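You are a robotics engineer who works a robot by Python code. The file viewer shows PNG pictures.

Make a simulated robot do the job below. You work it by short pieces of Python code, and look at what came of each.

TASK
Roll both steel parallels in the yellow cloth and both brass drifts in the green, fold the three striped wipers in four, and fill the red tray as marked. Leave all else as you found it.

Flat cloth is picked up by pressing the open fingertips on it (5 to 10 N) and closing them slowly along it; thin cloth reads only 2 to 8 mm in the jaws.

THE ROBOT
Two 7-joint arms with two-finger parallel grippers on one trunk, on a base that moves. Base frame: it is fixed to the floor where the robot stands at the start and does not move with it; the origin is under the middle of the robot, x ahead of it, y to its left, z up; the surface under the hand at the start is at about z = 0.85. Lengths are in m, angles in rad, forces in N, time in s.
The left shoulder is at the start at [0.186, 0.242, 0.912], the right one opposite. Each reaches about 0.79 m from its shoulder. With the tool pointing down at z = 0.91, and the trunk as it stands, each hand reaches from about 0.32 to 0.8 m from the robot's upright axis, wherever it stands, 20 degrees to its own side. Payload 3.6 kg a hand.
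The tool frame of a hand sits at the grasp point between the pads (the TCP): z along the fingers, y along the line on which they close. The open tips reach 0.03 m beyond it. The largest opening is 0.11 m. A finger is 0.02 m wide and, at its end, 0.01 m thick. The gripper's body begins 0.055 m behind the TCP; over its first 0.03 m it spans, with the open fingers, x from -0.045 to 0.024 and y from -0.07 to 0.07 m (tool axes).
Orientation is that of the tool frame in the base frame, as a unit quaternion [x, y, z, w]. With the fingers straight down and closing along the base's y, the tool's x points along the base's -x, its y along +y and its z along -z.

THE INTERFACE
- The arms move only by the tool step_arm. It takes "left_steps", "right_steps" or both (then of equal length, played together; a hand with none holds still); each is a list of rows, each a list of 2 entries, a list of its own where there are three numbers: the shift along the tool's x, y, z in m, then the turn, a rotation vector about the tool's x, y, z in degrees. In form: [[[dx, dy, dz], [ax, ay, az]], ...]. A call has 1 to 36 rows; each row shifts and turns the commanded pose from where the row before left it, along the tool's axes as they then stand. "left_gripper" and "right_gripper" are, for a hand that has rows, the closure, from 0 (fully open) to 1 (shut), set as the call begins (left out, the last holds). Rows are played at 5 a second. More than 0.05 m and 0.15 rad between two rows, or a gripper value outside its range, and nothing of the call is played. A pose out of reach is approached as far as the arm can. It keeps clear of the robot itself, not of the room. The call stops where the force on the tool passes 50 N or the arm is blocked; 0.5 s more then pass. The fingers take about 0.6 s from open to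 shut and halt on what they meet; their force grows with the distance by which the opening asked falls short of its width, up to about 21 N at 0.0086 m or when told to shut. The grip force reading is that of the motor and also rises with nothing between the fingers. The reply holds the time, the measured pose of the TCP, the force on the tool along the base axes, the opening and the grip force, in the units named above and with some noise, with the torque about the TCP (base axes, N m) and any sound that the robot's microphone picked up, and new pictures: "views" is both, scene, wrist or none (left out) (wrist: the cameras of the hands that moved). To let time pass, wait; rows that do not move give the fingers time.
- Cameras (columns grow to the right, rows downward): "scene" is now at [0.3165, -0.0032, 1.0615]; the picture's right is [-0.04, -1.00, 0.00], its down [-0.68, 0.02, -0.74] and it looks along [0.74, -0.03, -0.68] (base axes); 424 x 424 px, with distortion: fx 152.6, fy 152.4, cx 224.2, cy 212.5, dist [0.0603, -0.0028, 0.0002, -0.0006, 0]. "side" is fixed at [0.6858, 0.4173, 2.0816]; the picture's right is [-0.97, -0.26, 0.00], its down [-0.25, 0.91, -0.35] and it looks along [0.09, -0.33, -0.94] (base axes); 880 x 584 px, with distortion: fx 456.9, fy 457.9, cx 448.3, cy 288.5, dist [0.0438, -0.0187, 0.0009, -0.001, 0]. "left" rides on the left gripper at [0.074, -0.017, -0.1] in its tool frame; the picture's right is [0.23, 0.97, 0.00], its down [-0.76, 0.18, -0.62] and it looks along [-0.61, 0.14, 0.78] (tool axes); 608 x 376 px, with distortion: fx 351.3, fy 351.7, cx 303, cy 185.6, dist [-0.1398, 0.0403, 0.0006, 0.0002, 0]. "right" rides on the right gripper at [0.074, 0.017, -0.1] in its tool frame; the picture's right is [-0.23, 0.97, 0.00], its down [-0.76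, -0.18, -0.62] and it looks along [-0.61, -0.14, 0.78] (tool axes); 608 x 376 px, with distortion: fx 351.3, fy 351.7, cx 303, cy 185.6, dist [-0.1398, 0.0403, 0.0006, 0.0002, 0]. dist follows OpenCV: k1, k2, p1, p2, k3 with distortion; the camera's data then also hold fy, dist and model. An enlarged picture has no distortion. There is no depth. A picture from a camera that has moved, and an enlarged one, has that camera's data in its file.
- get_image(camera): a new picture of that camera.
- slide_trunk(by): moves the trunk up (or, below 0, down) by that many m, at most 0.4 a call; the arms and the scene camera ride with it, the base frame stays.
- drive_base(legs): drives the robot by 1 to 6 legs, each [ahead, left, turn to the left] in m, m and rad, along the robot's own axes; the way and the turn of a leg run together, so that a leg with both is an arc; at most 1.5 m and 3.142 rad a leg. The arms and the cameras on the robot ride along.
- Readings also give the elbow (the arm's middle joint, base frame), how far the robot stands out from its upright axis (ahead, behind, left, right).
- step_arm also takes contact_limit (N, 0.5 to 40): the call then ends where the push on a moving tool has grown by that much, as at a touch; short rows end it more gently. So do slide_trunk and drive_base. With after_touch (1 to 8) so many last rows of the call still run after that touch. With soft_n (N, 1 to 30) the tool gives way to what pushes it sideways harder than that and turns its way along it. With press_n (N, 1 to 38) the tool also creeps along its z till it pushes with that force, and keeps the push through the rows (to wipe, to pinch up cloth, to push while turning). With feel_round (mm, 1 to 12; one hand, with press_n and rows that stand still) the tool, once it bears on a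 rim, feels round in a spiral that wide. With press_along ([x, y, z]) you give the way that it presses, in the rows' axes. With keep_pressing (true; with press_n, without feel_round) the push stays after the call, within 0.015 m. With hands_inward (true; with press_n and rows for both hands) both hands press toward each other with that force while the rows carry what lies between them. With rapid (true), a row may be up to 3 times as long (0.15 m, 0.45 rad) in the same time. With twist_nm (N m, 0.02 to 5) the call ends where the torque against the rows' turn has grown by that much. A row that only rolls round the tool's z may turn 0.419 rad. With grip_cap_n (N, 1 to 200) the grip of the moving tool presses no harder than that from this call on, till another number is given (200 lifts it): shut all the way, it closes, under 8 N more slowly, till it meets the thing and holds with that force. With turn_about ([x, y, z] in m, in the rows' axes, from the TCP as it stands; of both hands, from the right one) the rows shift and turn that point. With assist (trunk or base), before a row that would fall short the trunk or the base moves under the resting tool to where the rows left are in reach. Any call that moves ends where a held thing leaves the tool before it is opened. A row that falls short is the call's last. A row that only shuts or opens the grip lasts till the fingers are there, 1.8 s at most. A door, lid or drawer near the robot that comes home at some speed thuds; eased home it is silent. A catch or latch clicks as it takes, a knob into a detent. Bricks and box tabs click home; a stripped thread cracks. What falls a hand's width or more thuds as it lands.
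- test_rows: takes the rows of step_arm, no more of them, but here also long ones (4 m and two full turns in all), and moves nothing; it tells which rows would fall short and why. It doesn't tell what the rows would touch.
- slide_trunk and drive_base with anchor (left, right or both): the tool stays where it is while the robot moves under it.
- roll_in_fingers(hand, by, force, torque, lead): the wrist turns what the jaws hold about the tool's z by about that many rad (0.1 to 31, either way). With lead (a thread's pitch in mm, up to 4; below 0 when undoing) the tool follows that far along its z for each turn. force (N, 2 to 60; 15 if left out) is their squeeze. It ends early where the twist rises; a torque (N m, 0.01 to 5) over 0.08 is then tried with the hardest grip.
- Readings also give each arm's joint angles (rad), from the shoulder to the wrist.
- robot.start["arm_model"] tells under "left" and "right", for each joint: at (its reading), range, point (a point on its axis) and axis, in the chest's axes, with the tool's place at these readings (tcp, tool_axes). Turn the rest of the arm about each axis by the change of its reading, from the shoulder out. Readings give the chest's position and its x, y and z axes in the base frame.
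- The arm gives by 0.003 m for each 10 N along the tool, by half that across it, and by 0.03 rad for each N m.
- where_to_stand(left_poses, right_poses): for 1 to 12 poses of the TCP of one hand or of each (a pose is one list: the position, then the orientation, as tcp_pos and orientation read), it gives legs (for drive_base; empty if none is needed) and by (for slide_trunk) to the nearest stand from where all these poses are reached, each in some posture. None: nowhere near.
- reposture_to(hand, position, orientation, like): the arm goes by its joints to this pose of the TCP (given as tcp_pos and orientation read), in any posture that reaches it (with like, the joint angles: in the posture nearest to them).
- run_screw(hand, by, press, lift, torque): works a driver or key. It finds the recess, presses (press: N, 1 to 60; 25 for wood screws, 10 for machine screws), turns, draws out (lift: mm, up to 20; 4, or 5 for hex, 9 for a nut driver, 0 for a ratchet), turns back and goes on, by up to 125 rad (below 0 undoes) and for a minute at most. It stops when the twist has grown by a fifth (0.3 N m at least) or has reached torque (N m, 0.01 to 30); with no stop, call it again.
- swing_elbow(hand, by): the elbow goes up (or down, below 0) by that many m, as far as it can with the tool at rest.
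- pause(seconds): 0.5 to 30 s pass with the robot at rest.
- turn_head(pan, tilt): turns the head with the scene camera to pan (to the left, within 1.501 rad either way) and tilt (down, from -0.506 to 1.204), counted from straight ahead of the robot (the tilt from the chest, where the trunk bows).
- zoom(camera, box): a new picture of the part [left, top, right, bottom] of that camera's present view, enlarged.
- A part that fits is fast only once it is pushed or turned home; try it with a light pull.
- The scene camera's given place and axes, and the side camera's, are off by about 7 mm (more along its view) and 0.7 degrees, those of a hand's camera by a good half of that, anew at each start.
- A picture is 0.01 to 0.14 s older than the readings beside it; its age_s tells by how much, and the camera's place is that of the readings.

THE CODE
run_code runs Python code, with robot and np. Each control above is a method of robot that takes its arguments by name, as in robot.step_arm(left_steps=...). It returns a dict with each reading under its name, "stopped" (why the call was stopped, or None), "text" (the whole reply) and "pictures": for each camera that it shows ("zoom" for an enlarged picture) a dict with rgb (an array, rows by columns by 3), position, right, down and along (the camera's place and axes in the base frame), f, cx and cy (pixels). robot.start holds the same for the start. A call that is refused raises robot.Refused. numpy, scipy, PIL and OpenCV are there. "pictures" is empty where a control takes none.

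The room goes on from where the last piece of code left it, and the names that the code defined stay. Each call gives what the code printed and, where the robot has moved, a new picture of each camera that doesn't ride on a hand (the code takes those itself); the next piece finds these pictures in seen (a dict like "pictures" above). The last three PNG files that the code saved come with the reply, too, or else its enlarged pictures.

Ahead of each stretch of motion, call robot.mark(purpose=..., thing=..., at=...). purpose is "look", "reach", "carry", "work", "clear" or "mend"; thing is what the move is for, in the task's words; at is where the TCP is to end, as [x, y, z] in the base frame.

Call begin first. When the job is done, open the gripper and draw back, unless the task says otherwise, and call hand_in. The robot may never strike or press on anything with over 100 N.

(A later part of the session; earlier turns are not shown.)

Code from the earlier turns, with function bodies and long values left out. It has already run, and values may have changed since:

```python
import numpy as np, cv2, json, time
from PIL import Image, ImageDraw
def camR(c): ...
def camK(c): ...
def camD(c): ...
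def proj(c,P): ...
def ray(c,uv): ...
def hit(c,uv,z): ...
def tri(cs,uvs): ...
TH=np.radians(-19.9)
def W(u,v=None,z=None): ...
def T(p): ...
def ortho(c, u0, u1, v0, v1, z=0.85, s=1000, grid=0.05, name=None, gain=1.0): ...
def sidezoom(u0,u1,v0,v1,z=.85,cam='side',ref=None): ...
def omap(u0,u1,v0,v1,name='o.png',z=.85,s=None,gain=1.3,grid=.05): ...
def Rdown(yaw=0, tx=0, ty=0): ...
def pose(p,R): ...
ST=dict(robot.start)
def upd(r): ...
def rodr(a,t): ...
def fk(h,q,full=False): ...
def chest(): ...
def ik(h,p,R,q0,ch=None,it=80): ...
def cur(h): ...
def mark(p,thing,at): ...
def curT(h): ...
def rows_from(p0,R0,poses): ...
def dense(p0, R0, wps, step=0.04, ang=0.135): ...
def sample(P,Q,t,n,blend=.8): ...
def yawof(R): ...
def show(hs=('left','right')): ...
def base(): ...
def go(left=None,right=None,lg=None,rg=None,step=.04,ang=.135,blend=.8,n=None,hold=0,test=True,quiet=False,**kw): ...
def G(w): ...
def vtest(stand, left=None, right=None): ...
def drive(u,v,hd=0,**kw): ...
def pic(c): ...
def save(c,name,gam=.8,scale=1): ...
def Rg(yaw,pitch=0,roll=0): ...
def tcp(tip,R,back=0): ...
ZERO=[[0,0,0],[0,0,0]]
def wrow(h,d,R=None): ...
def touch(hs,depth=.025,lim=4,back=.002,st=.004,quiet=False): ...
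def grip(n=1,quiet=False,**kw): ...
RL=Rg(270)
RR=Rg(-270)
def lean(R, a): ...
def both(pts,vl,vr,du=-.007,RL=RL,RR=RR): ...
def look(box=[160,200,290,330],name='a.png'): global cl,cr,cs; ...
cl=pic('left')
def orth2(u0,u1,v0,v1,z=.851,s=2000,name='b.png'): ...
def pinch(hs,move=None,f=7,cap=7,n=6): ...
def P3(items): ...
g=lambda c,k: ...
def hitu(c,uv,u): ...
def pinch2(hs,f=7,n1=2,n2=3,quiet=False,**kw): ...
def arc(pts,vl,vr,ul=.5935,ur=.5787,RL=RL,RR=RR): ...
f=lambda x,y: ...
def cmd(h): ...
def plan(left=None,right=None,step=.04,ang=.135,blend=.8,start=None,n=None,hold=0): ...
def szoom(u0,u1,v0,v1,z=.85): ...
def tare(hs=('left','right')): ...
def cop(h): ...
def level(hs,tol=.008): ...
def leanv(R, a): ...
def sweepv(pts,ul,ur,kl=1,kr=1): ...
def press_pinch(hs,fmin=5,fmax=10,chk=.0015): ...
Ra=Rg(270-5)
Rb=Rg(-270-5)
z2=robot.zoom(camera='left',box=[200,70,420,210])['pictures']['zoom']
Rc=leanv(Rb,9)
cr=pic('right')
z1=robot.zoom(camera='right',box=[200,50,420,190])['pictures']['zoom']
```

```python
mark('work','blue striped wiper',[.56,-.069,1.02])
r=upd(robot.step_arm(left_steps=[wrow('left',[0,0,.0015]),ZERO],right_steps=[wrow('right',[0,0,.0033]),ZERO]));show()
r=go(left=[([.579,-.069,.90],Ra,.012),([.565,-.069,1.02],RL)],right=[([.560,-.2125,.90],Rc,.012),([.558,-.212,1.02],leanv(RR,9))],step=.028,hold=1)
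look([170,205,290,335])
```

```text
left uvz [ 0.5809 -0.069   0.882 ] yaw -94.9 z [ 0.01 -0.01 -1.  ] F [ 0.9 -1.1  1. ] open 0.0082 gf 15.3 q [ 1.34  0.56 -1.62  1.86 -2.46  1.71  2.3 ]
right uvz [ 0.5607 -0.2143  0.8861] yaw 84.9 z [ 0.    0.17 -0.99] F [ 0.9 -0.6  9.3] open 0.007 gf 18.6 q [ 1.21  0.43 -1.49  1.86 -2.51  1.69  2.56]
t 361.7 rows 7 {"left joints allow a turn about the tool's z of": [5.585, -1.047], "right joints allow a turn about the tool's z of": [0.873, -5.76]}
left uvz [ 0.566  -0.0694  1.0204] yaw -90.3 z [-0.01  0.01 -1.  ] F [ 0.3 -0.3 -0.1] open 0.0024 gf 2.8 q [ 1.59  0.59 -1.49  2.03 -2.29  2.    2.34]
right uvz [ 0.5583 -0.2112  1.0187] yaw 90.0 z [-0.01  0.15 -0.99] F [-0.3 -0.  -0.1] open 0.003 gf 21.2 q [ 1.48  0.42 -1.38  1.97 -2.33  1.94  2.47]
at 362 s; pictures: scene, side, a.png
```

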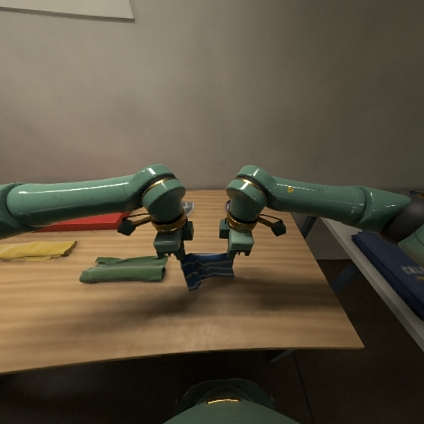

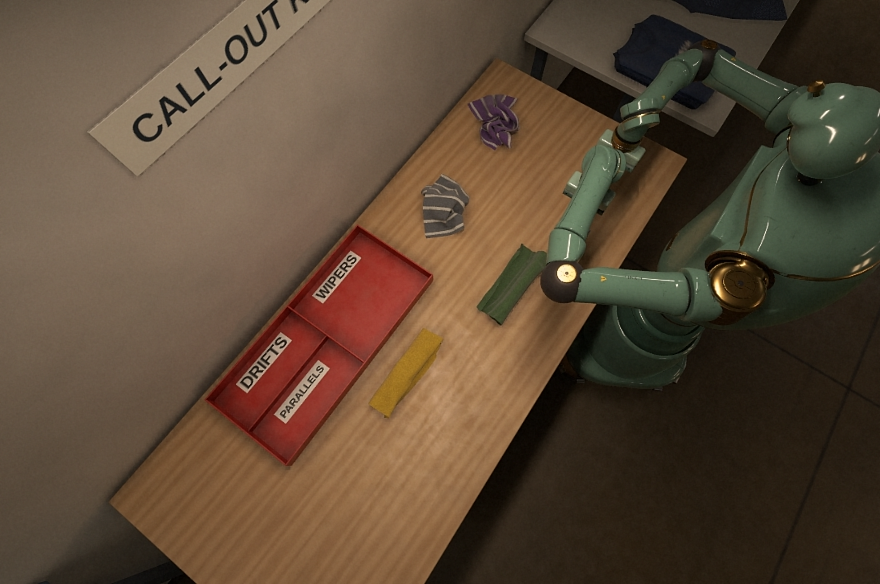

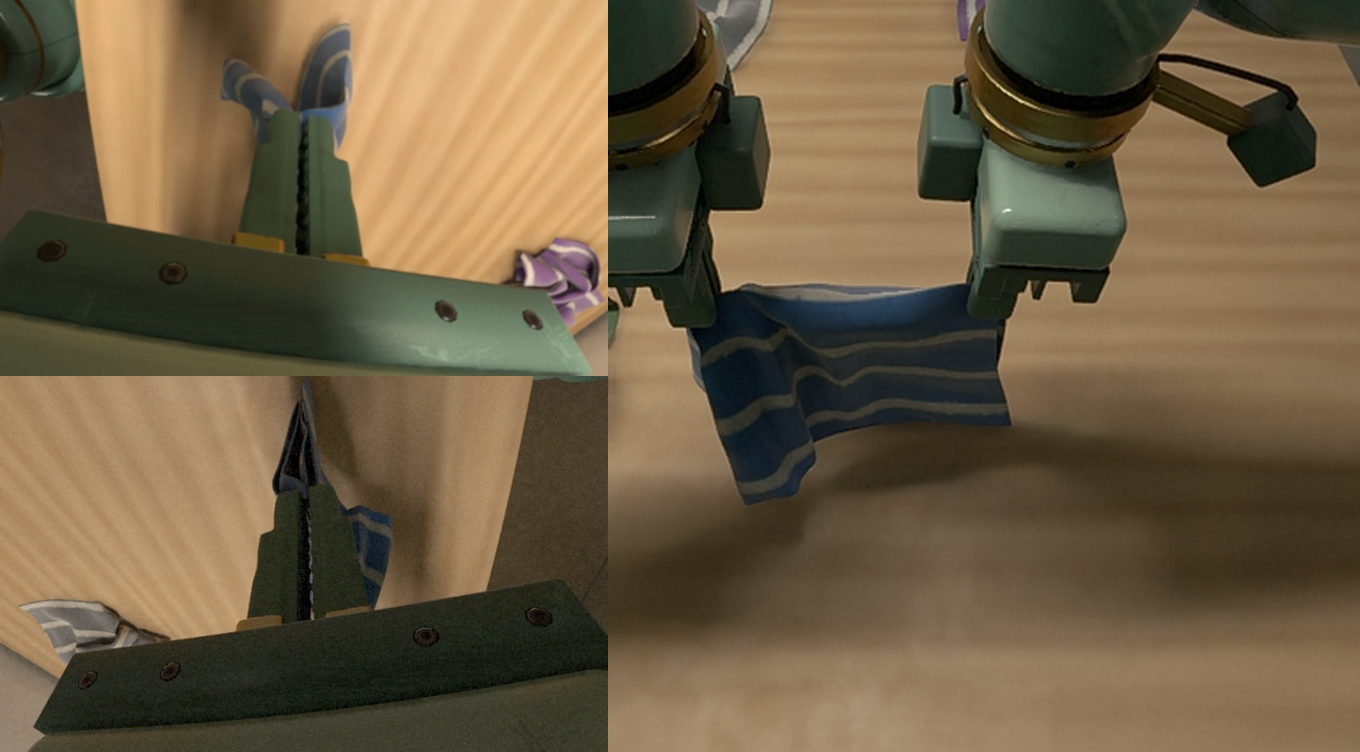

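```python
z1=robot.zoom(camera='right',box=[200,0,440,240])['pictures']['zoom']
z2=robot.zoom(camera='left',box=[190,5,410,165])['pictures']['zoom']
Image.fromarray(np.hstack([g(z2,.7),g(z1,.5)])).save('a.png')
z3=robot.zoom(camera='scene',box=[175,240,245,300])['pictures']['zoom'];save(z3,'b.png',.5,2)
```

```text
at 364 s; pictures: a.png, b.png
```

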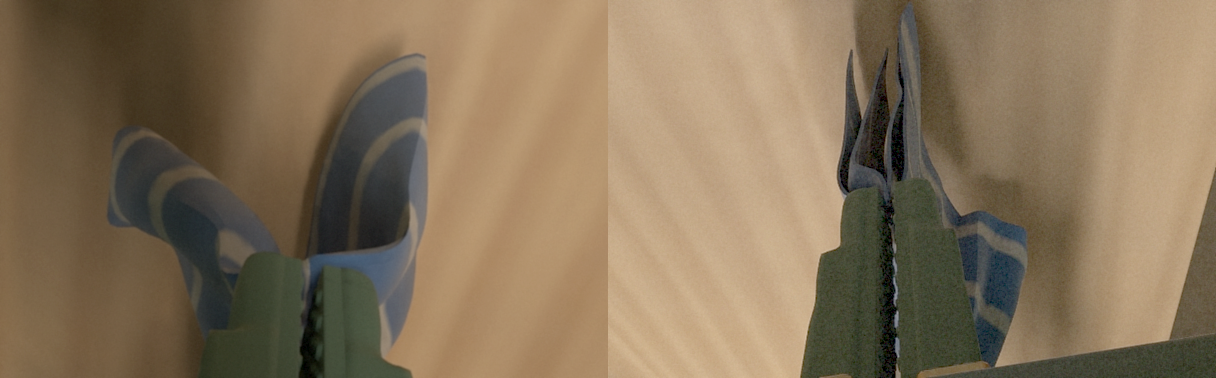

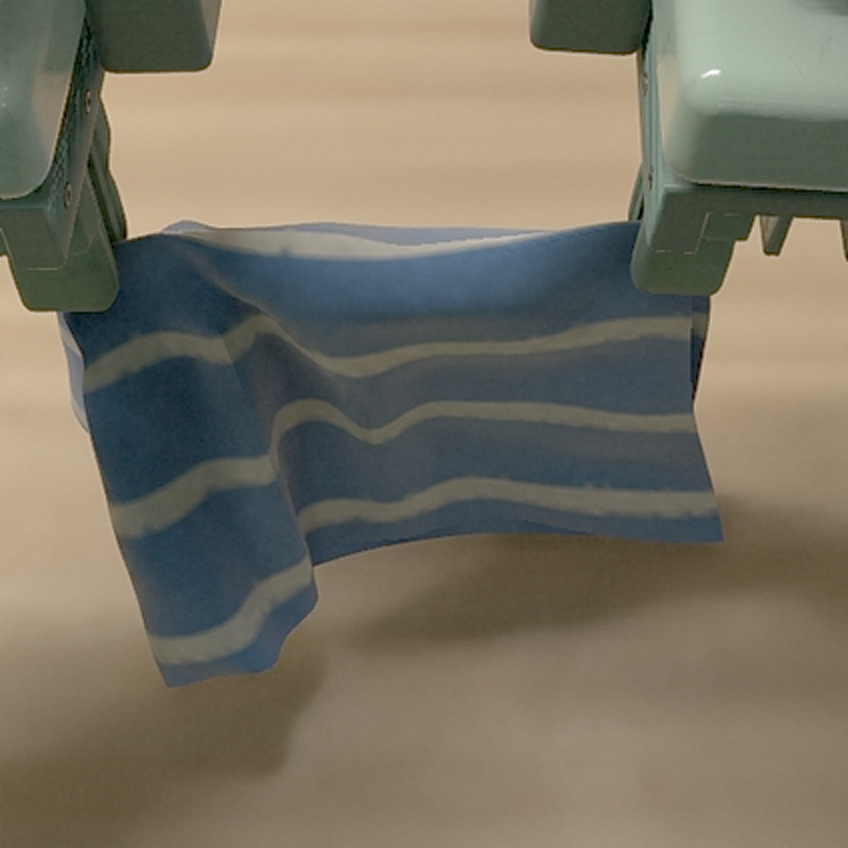

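```python
def wts(L=None,R=None):
    kw={}
    if L:kw['left_poses']=[pose(*x) for x in L]
    if R:kw['right_poses']=[pose(*x) for x in R]
    r=robot.where_to_stand(**kw)
    x,y,a=ST['robot x, y, heading']
    legs=r.get('legs')
    if legs is None: return r['text'][:100]
    for l in legs:
        th=l[2];k=np.sinc(th/2/np.pi);c,s=np.cos(a+th/2),np.sin(a+th/2)
        x+=k*(c*l[0]-s*l[1]);y+=k*(s*l[0]+c*l[1]);a+=th
    return T(np.array([x,y,0]))[:2].round(3),round(float(np.degrees(a-TH)),1),r.get('by')
for u in(.86,.90,.93,.96):
    for a in(0,20):
        print(u,a,wts([(tcp([u,.48,.858],lean(RL,a)),lean(RL,a))],[(tcp([u-.007,.34,.858],lean(RR,a)),lean(RR,a))]))
```

```text
0.86 0 (array([0.311, 0.34 ]), 0.2, 0.0)
0.86 20 (array([0.31 , 0.415]), 0.2, 0.0)
0.9 0 legs: None
by: None
0.9 20 (array([0.31 , 0.415]), 0.2, 0.0)
0.93 0 legs: None
by: None
0.93 20 (array([0.311, 0.34 ]), 0.2, 0.0)
0.96 0 legs: None
by: None
0.96 20 (array([0.31 , 0.415]), 0.2, 0.0)
at 364 s; pictures: scene, side
```

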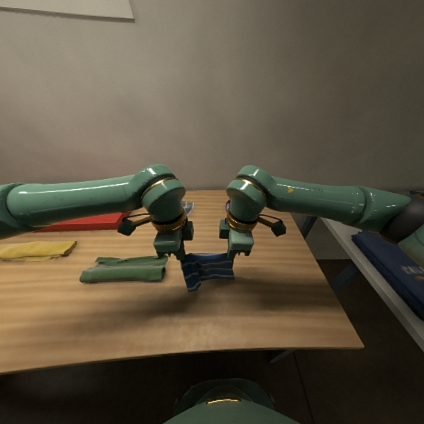

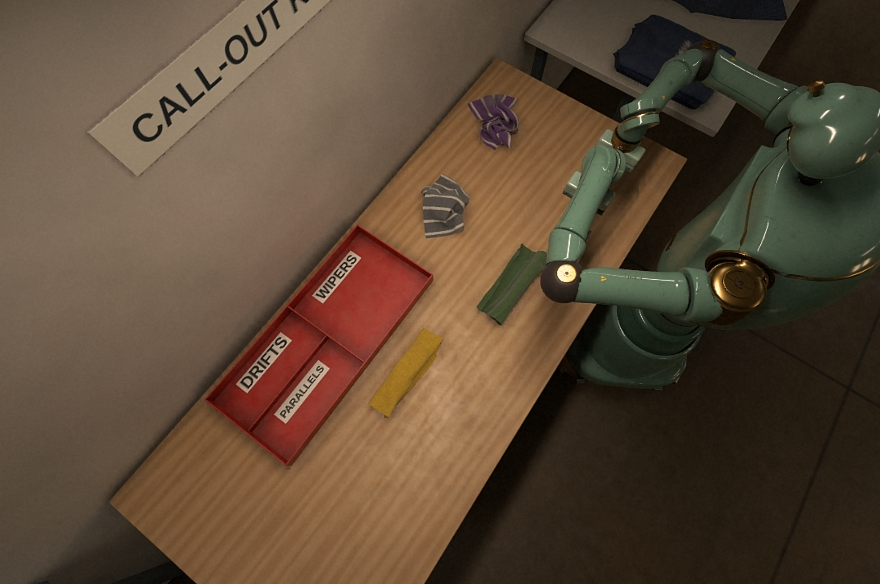

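```python
mark('carry','blue striped wiper',[.575,.46,.886])
Rc=leanv(RR,9)
r=go(left=[([.46,-.069,1.045],RL)],right=[([.453,-.212,1.045],Rc)],step=.03,quiet=True)
r=drive(.16,.345)
show()
look([150,225,290,365])
```

```text
base [0.1581 0.3479] 0.3 None
left uvz [0.4551 0.4595 1.0444] yaw -89.6 z [-0.  0. -1.] F [ 0.5 -0.3 -0.5] open 0.0024 gf 2.5 q [ 1.58  0.61 -1.4   2.41 -2.28  2.12  2.65]
right uvz [0.4491 0.3166 1.0448] yaw 90.1 z [ 0.    0.15 -0.99] F [-0.4  0.1  0.2] open 0.003 gf 20.9 q [ 1.48  0.39 -1.33  2.33 -2.36  2.07  2.78]
at 369 s; pictures: scene, side, a.png
```

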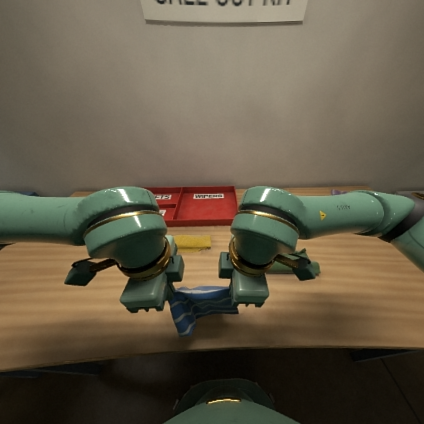

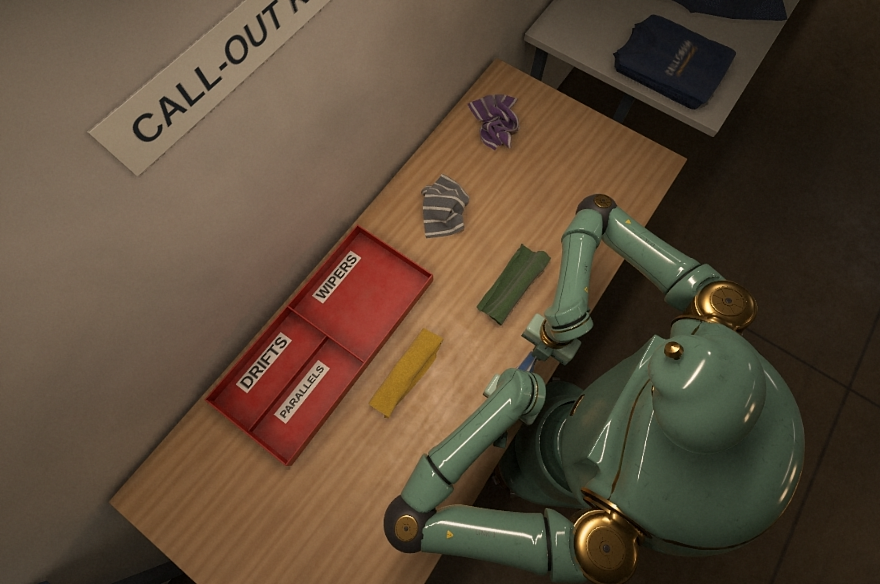

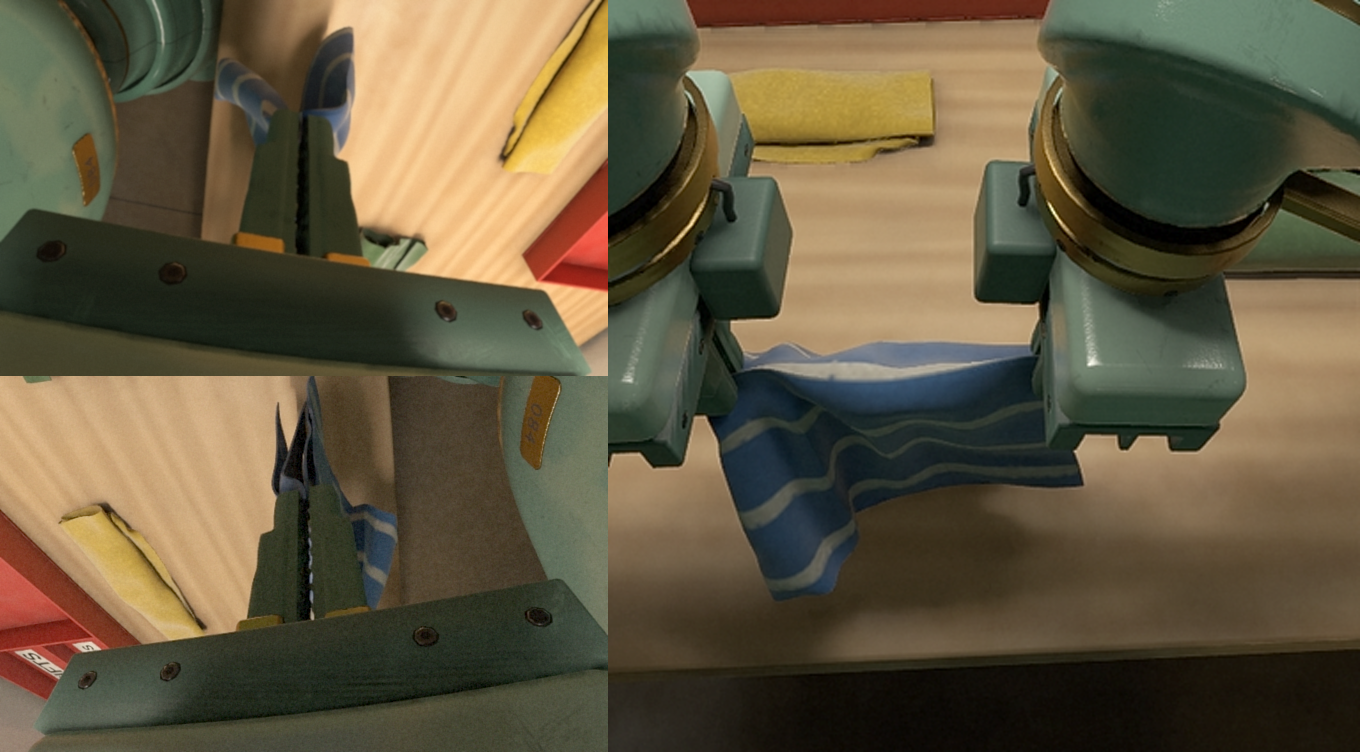

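```python
def sweepu(pts,dvr,du=-.006,RL=RL,RR=RR,dzr=0):
    L=[];Rr=[]
    for q in pts:
        u,v,z,a=q[:4];s=tuple(q[4:])
        L.append((tcp([u,v,z],lean(RL,a)),lean(RL,a))+s);Rr.append((tcp([u+du,v-dvr,z+dzr],lean(RR,a)),lean(RR,a))+s)
    return dict(left=L,right=Rr)
A=sweepu([(.44,.475,.975,0),(.46,.475,.957,0),(.50,.468,.945,-6),(.58,.458,.878,-26),(.595,.456,.862,-30,.012)],.140,RR=Rc)
r=go(**A,step=.022)
look([150,225,290,365])
```

```text
t 372.4 rows 13 {"left joints allow a turn about the tool's z of": [4.712, -1.571], "right joints allow a turn about the tool's z of": [1.396, -4.887]}
left uvz [0.6102 0.4553 0.8893] yaw -89.9 z [-0.5  -0.   -0.86] F [ 0.3 -1.3  4.5] open 0.0024 gf 2.6 q [ 1.4   0.3  -1.65  1.18 -2.03  2.03  1.76]
right uvz [0.6037 0.3122 0.8884] yaw 85.6 z [-0.49  0.15 -0.86] F [-0.3  0.2  2.3] open 0.003 gf 21.0 q [ 1.31  0.22 -1.5   1.16 -2.03  1.94  1.9 ]
at 372 s; pictures: scene, side, a.png
```

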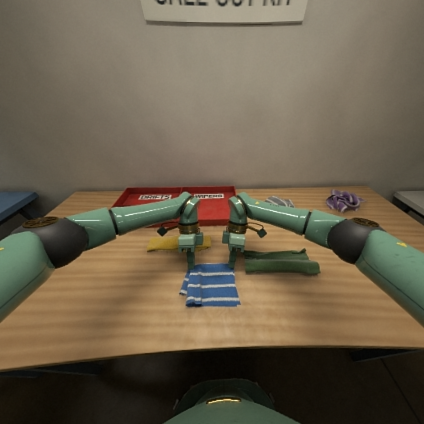

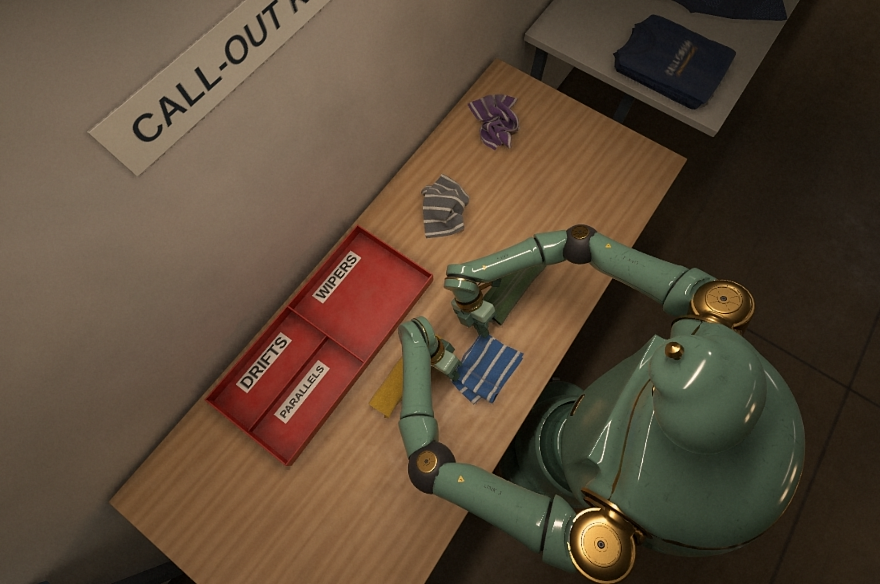

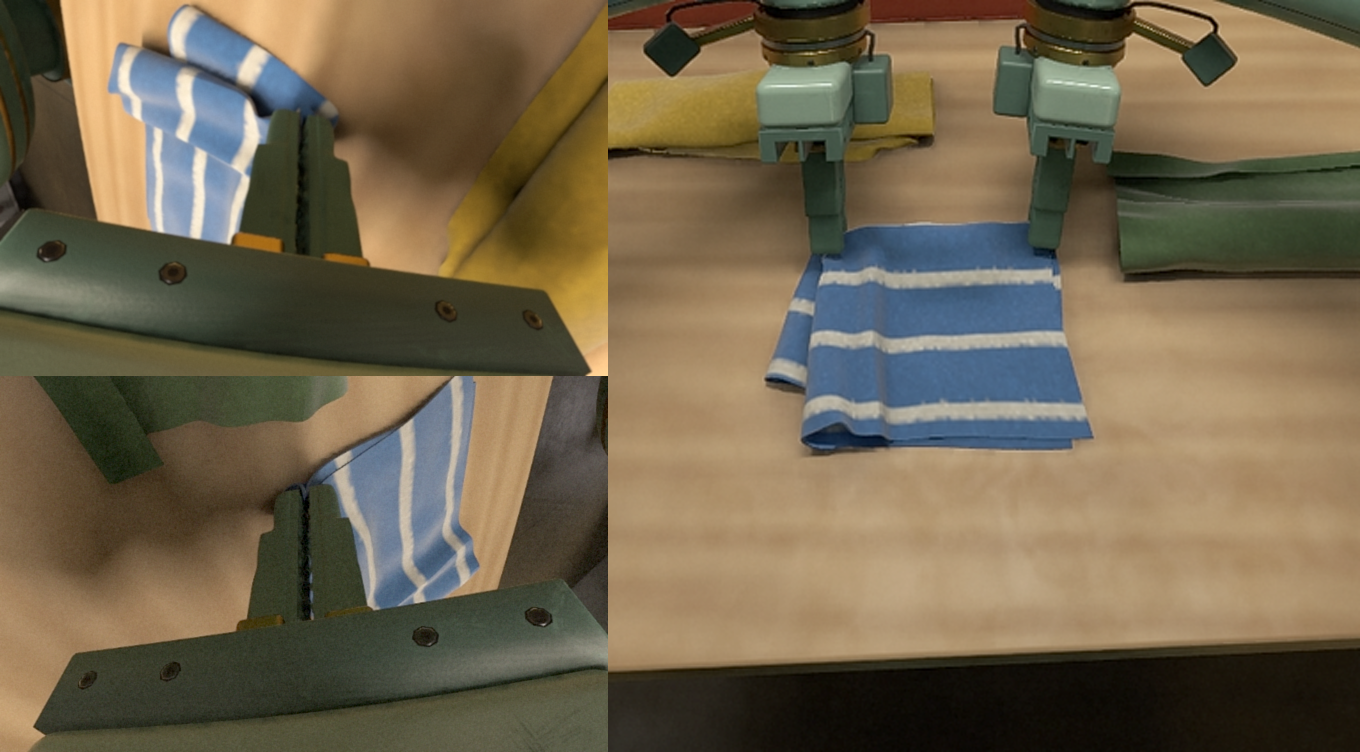

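```python
mark('clear','blue striped wiper',[.64,.46,.98])
r=upd(robot.step_arm(left_steps=[wrow('left',[0,0,.005])],right_steps=[wrow('right',[0,0,.004])]))
grip(1,left=G(.014),right=G(.014),quiet=True)
A=sweepu([(.608,.456,.89,-30,.015),(.63,.47,.97,-5)],.140,RR=Rc)
A['right'][1]=([.63,.25,1.0],RR)
r=go(**A,step=.035)
look([150,225,290,365])
z4=sidezoom(.78,1.12,-.46,.2);z5=szoom(.80,1.05,-.1,.2)
a=ortho(z4,.78,1.12,-.48,.22,z=.865,s=1900,grid=.02,name='b.png',gain=1.4)
```

```text
t 375.4 rows 6 {"left joints allow a turn about the tool's z of": [5.236, -1.222], "right joints allow a turn about the tool's z of": [1.047, -5.411]}
left uvz [0.6324 0.4703 1.0007] yaw -90.1 z [-0.08 -0.01 -1.  ] F [ 0.6 -0.1  0. ] open 0.0144 gf 0.1 q [ 1.6   0.52 -1.54  1.67 -2.2   1.94  2.08]
right uvz [0.6297 0.2495 0.9991] yaw 90.2 z [ 0.  0. -1.] F [-0.2 -0.4  0. ] open 0.0139 gf 0.1 q [ 1.57  0.49 -1.52  1.74 -2.3   1.93  2.19]
at 375 s; pictures: scene, side, a.png, b.png
```

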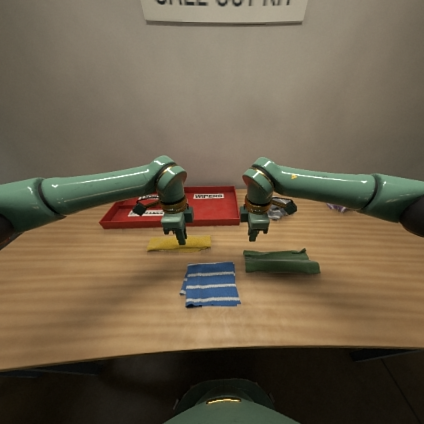

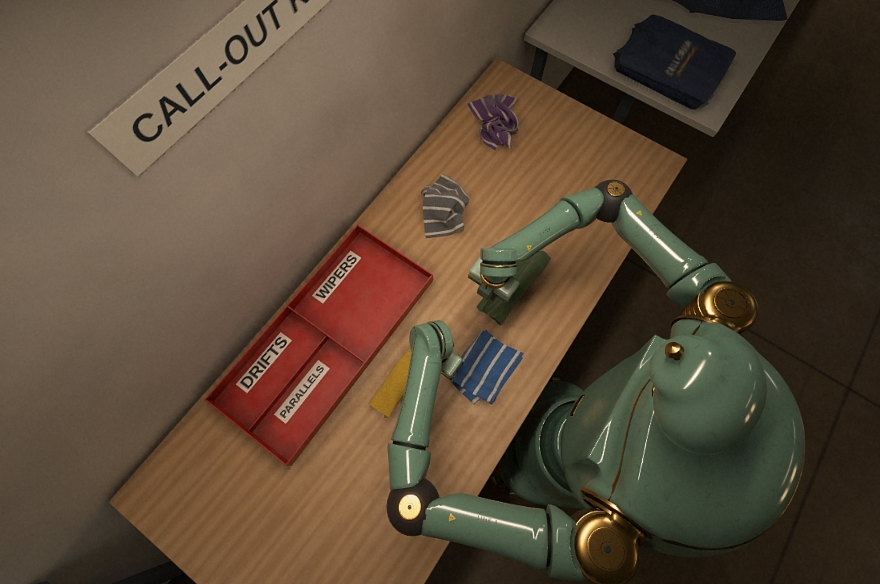

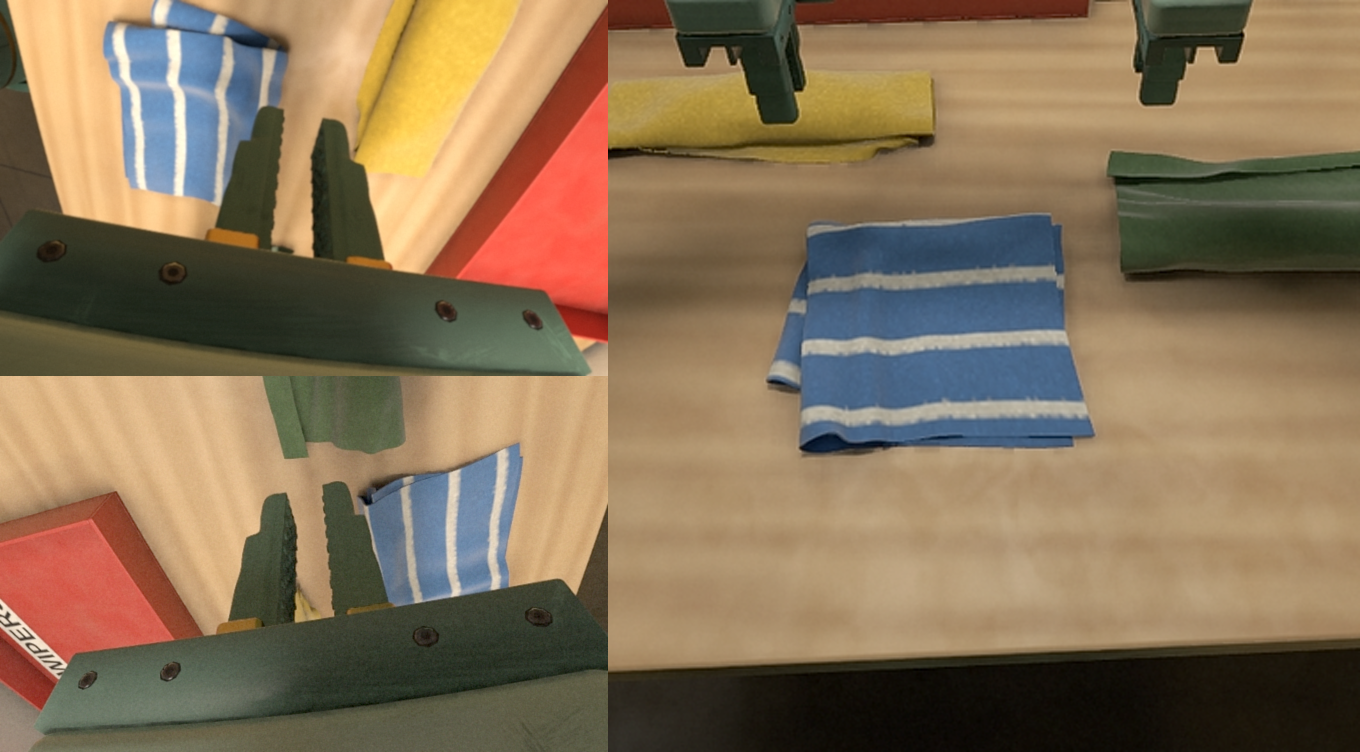

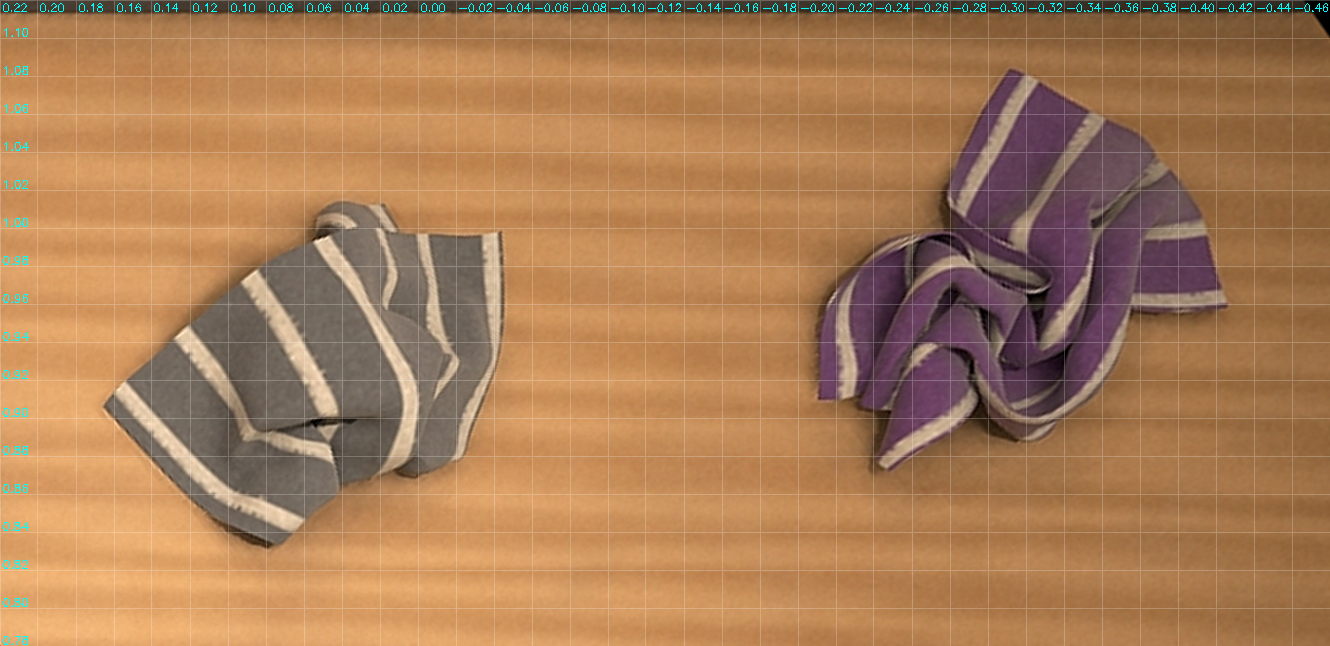

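```python
for pit in(0,10,18):
    R1=Rg(225,0);R2=Rg(-180,pit)
    print(pit,T(R2[:,2]).round(2),wts([(tcp([.895,.145,.851],R1),R1)],[(tcp([.968,-.015,.853],R2),R2)]))
for st in((.30,.10,0),(.30,.06,0),(.30,.10,8)):
  for pl_,pit in((0,12),(8,18)):
    R1=Rg(225,pl_);R2=Rg(-180,pit)
    print(st,pl_,pit,vtest(st,left=[([.8,.2,1.0],Rg(240)),(tcp([.895,.145,.851],R1),R1)],right=[([.8,-.05,1.0],Rg(-220)),(tcp([.968,-.015,.853],R2),R2)])[:160])
```

```text
0 [ 0.  0. -1.] legs: None
by: None
10 [ 0.17  0.   -0.98] legs: None
by: None
18 [ 0.31  0.   -0.95] legs: None
by: None
(0.3, 0.1, 0) 0 12 every row is in reach
(0.3, 0.1, 0) 8 18 every row is in reach
(0.3, 0.06, 0) 0 12 every row is in reach
(0.3, 0.06, 0) 8 18 every row is in reach
(0.3, 0.1, 8) 0 12 left hand would fall short: row 2 (row 2: the arm is stretched; short by 0.021 m and 0.035 rad; the last pose is in reach with the trunk moved by -0.15 m; with 
(0.3, 0.1, 8) 8 18 left hand would fall short: row 2 (row 2: joint 2 at its end (1 is at the shoulder); short by 0.007 m and 0.017 rad; the last pose is in reach with the trunk mo
at 375 s; pictures: scene, side
```

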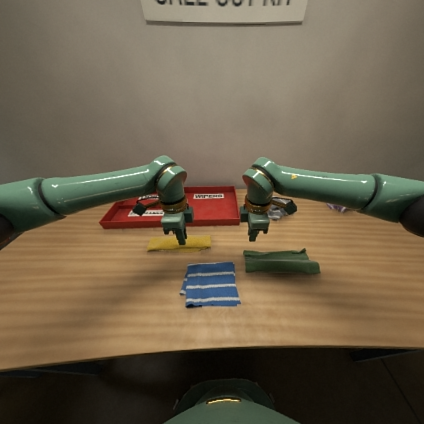

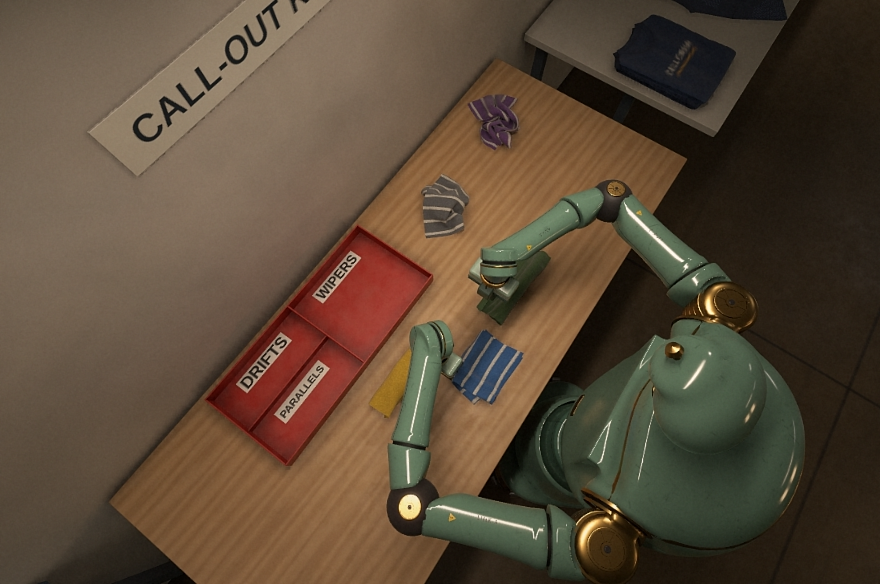

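```python
mark('reach','grey striped wiper',[.77,.195,1.0])
r=drive(.295,.07)
show()
z5=szoom(.80,1.05,-.08,.2);save(z5,'a.png',.7,2)
z4=sidezoom(.80,1.05,-.08,.2);save(z4,'b.png',.7,1)
```

```text
base [0.2969 0.0686] -0.0 None
left uvz [0.769  0.1862 1.0008] yaw -90.7 z [-0.09 -0.01 -1.  ] F [ 0.6 -0.5  0.2] open 0.0144 gf 0.1 q [ 1.6   0.52 -1.54  1.67 -2.2   1.95  2.07]
right uvz [ 0.7642 -0.0339  0.9996] yaw 89.7 z [ 0. -0. -1.] F [-0.3 -0.1  0.2] open 0.0139 gf 0.1 q [ 1.57  0.49 -1.52  1.73 -2.3   1.93  2.19]
at 378 s; pictures: scene, side, a.png, b.png
```

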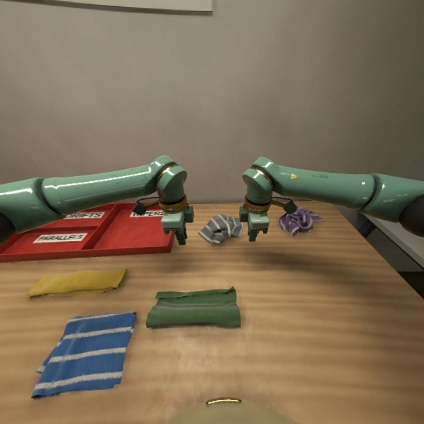

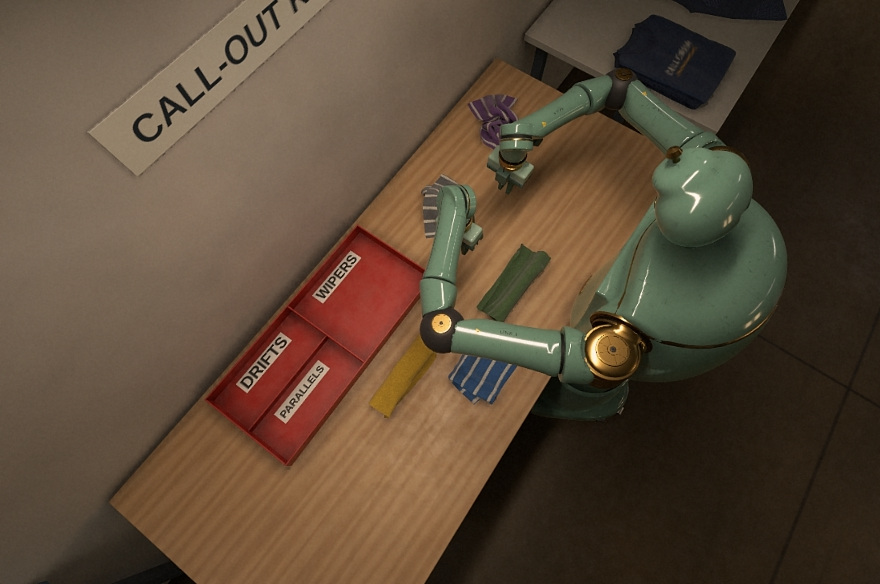

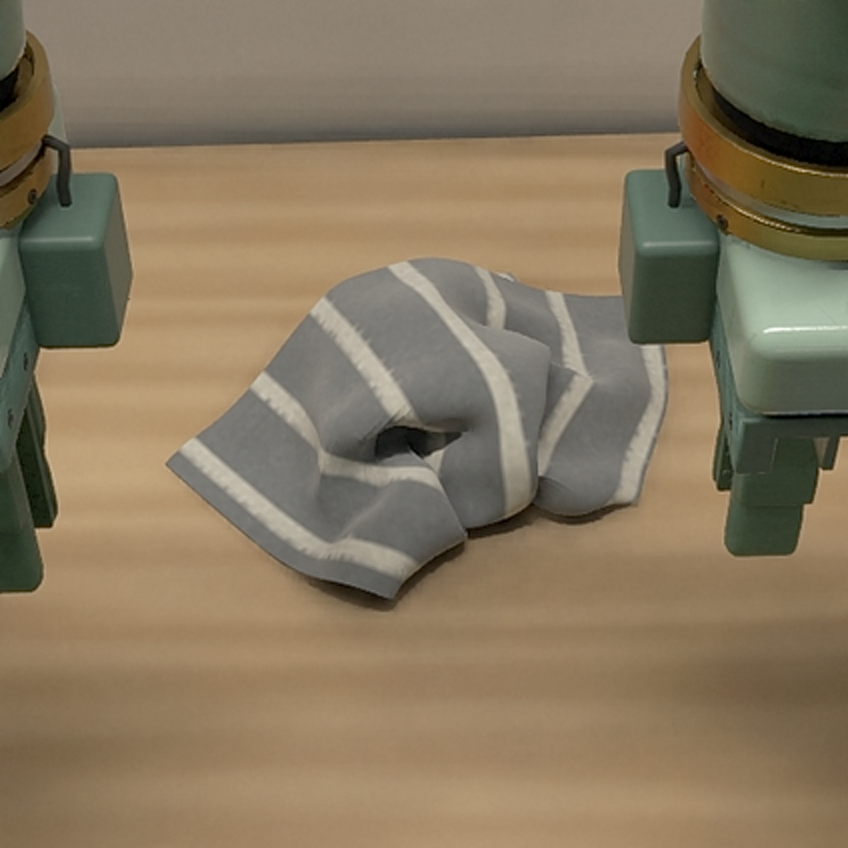

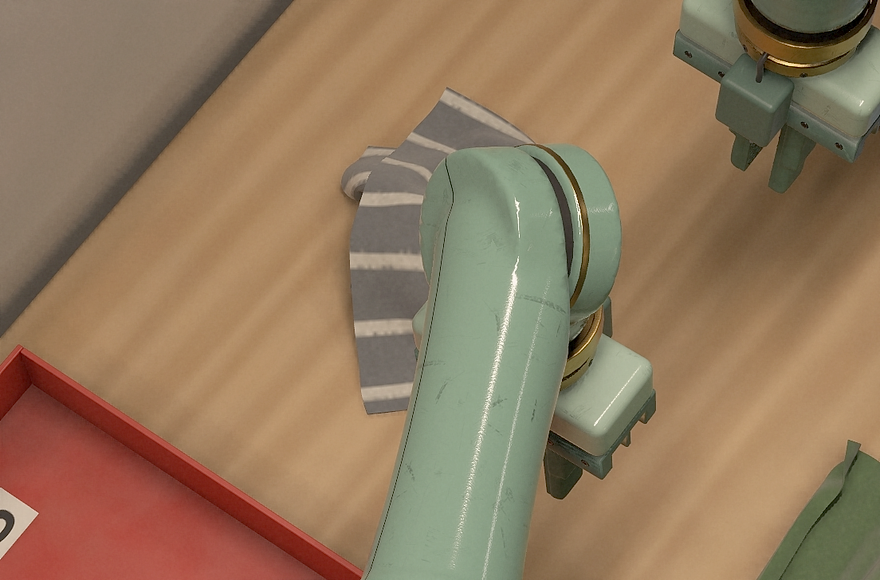

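```python
R1=Rg(225,3);R2=Rg(-180,15)
mark('reach','grey striped wiper',[.906,.143,.88])
r=go(left=[([.87,.16,.975],Rg(235,2)),(tcp([.906,.143,.885],R1),R1,.025)],right=[([.90,-.04,.98],Rg(-205,10)),(tcp([.976,-.022,.885],R2),R2,.025)],lg=G(.030),rg=G(.030),ang=.145)
look([185,195,265,275])
a=ortho(cl,.85,.96,.09,.20,z=.852,s=4000,grid=.01,name='b.png');b=ortho(cr,.92,1.03,-.08,.03,z=.852,s=4000,grid=.01,name='b.png',gain=1.3)
Image.fromarray(np.hstack([a,b])).save('b.png')
```

```text
t 380.9 rows 12 {"left joints allow a turn about the tool's z of": [4.014, -2.094], "right joints allow a turn about the tool's z of": [2.793, -3.142]}
left uvz [0.904  0.1413 0.9149] yaw -135.1 z [ 0.04  0.04 -1.  ] F [ 0.3 -0.3 -0.3] open 0.0304 gf 0.1 q [ 1.52  0.06 -1.69  0.76 -2.14  1.63  1.02]
right uvz [ 0.9685 -0.0231  0.9139] yaw -179.9 z [ 0.26  0.   -0.97] F [-0.5  0.  -0.1] open 0.0299 gf 0.0 q [ 1.5  -0.04 -1.68  0.46 -2.07  1.34  0.18]
at 381 s; pictures: scene, side, a.png, b.png
```

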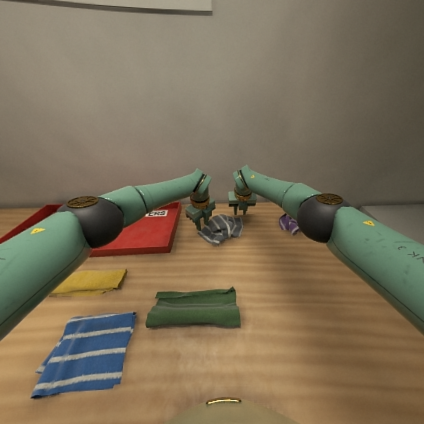

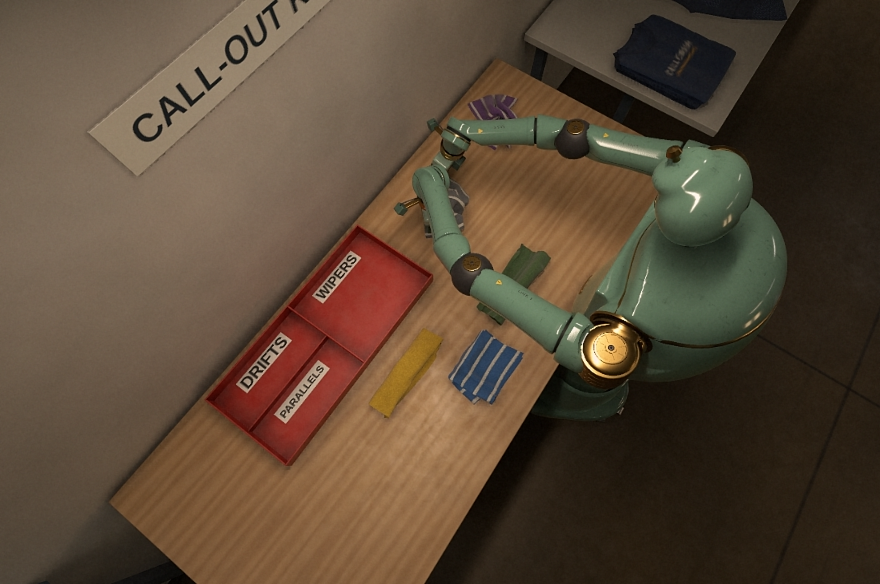

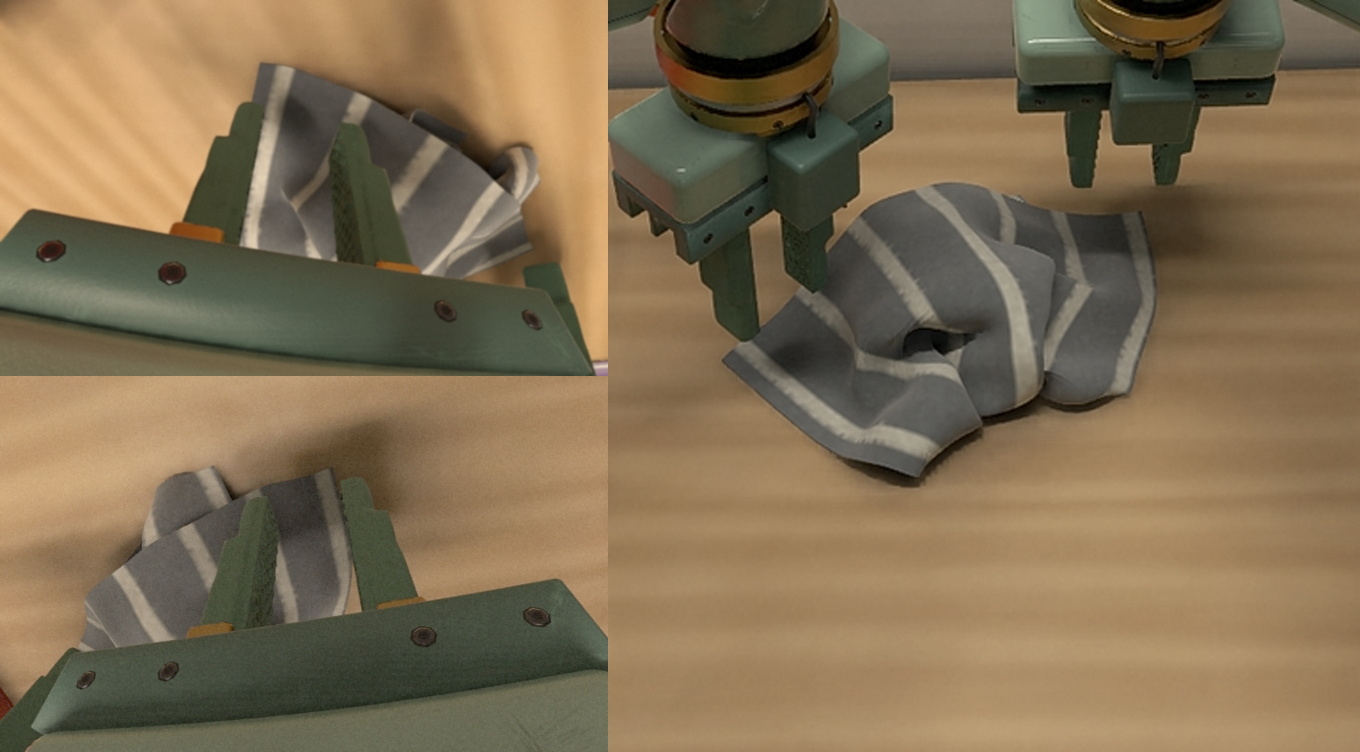

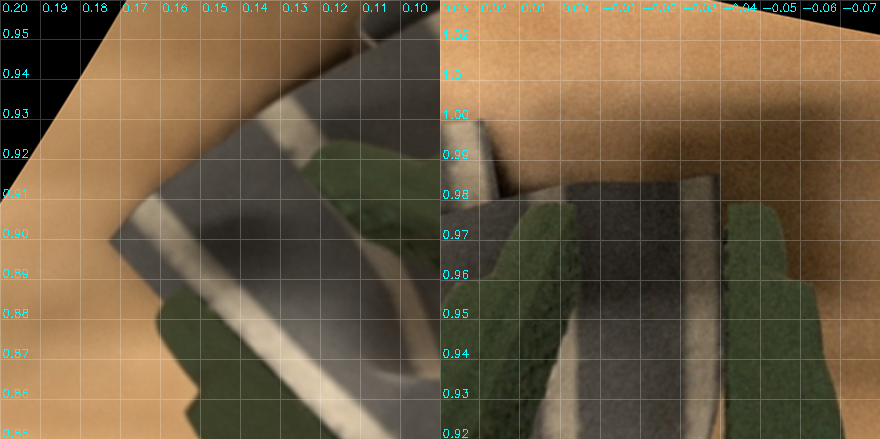

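```python
def press_pinch(hs,fmin=4.5,fmax=11,chk=.0015,tol=.010,it=3,close=True):
    for k in range(it):
        a={}
        for h in hs:
            F,y,x=cop(h);dz=0;rx=0
            if F<fmin or F>fmax: dz=float(np.clip((7.5-F)*.00035,-.003,.003))
            if abs(y)>tol and F>2: rx=float(np.clip(-y*(35 if k==0 else 60),-1.5,1.5))
            print(h,'cop',np.round([F,y,x],4),'fix',round(dz,4),round(rx,2))
            if dz or rx:
                w=wrow(h,[0,0,-dz]);a[h+'_steps']=[[w[0],[rx,0,0]]]
        if not a:break
        upd(robot.step_arm(**a))
    else: print('after',{h:np.round(cop(h),4).tolist() for h in hs})
    if not close:return
    r=grip(1,**{h:1 for h in hs})
    ok=all(ST[h+'_opening']>chk for h in hs);print('held' if ok else 'EMPTY');return ok
tare()
R1=Rg(223,2)
r=go(left=[(tcp([.907,.145,.865],R1),R1),(tcp([.907,.145,.8505],R1),R1,.008)],right=[(tcp([.975,-.020,.867],R2),R2),(tcp([.975,-.020,.8525],R2),R2,.008)],step=.02)
press_pinch(['left','right'])
look([185,195,265,275])
```

```text
t 382.6 rows 3 {"left joints allow a turn about the tool's z of": [3.84, -2.094], "right joints allow a turn about the tool's z of": [0.0, 0.0]}
left uvz [0.907  0.1442 0.8818] yaw -136.8 z [ 0.03  0.02 -1.  ] F [-0.   0.1  3.6] open 0.0304 gf 0.2 q [ 1.45  0.   -1.67  0.61 -2.12  1.56  0.92]
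right uvz [ 0.9672 -0.02    0.8819] yaw 179.9 z [ 0.27  0.   -0.96] F [-0.5 -0.4  0. ] open 0.0299 gf 0.0 q [ 1.42 -0.17 -1.59  0.2  -2.11  1.26  0.07]
left cop [ 3.9    -0.0067 -0.0132] fix 0.0013 0
right cop [ 0.0853 -0.7838 -0.004 ] fix 0.0026 0
left cop [ 5.7762 -0.007  -0.0114] fix 0 0
right cop [-0.0351  1.9499  0.0613] fix 0.0026 0
left cop [ 5.6777 -0.0041 -0.0161] fix 0 0
right cop [ 0.1826 -0.4979  0.0086] fix 0.0026 0
after {'left': [5.2703, -0.0069, -0.0201], 'right': [3.0129, -0.0335, -0.0097]}
left uvz [0.9069 0.144  0.8818] yaw -136.9 z [ 0.02  0.02 -1.  ] F [-0.3 -0.5  6.9] open 0.001 gf 1.9 q [ 1.45 -0.   -1.67  0.59 -2.11  1.56  0.91]
right uvz [ 0.9655 -0.0196  0.879 ] yaw 180.0 z [ 0.27  0.   -0.96] F [-0.8 -0.5  3.4] open 0.003 gf 4.5 q [ 1.42 -0.14 -1.61  0.26 -2.1   1.25  0.11]
EMPTY
at 389 s; pictures: scene, side, a.png
```

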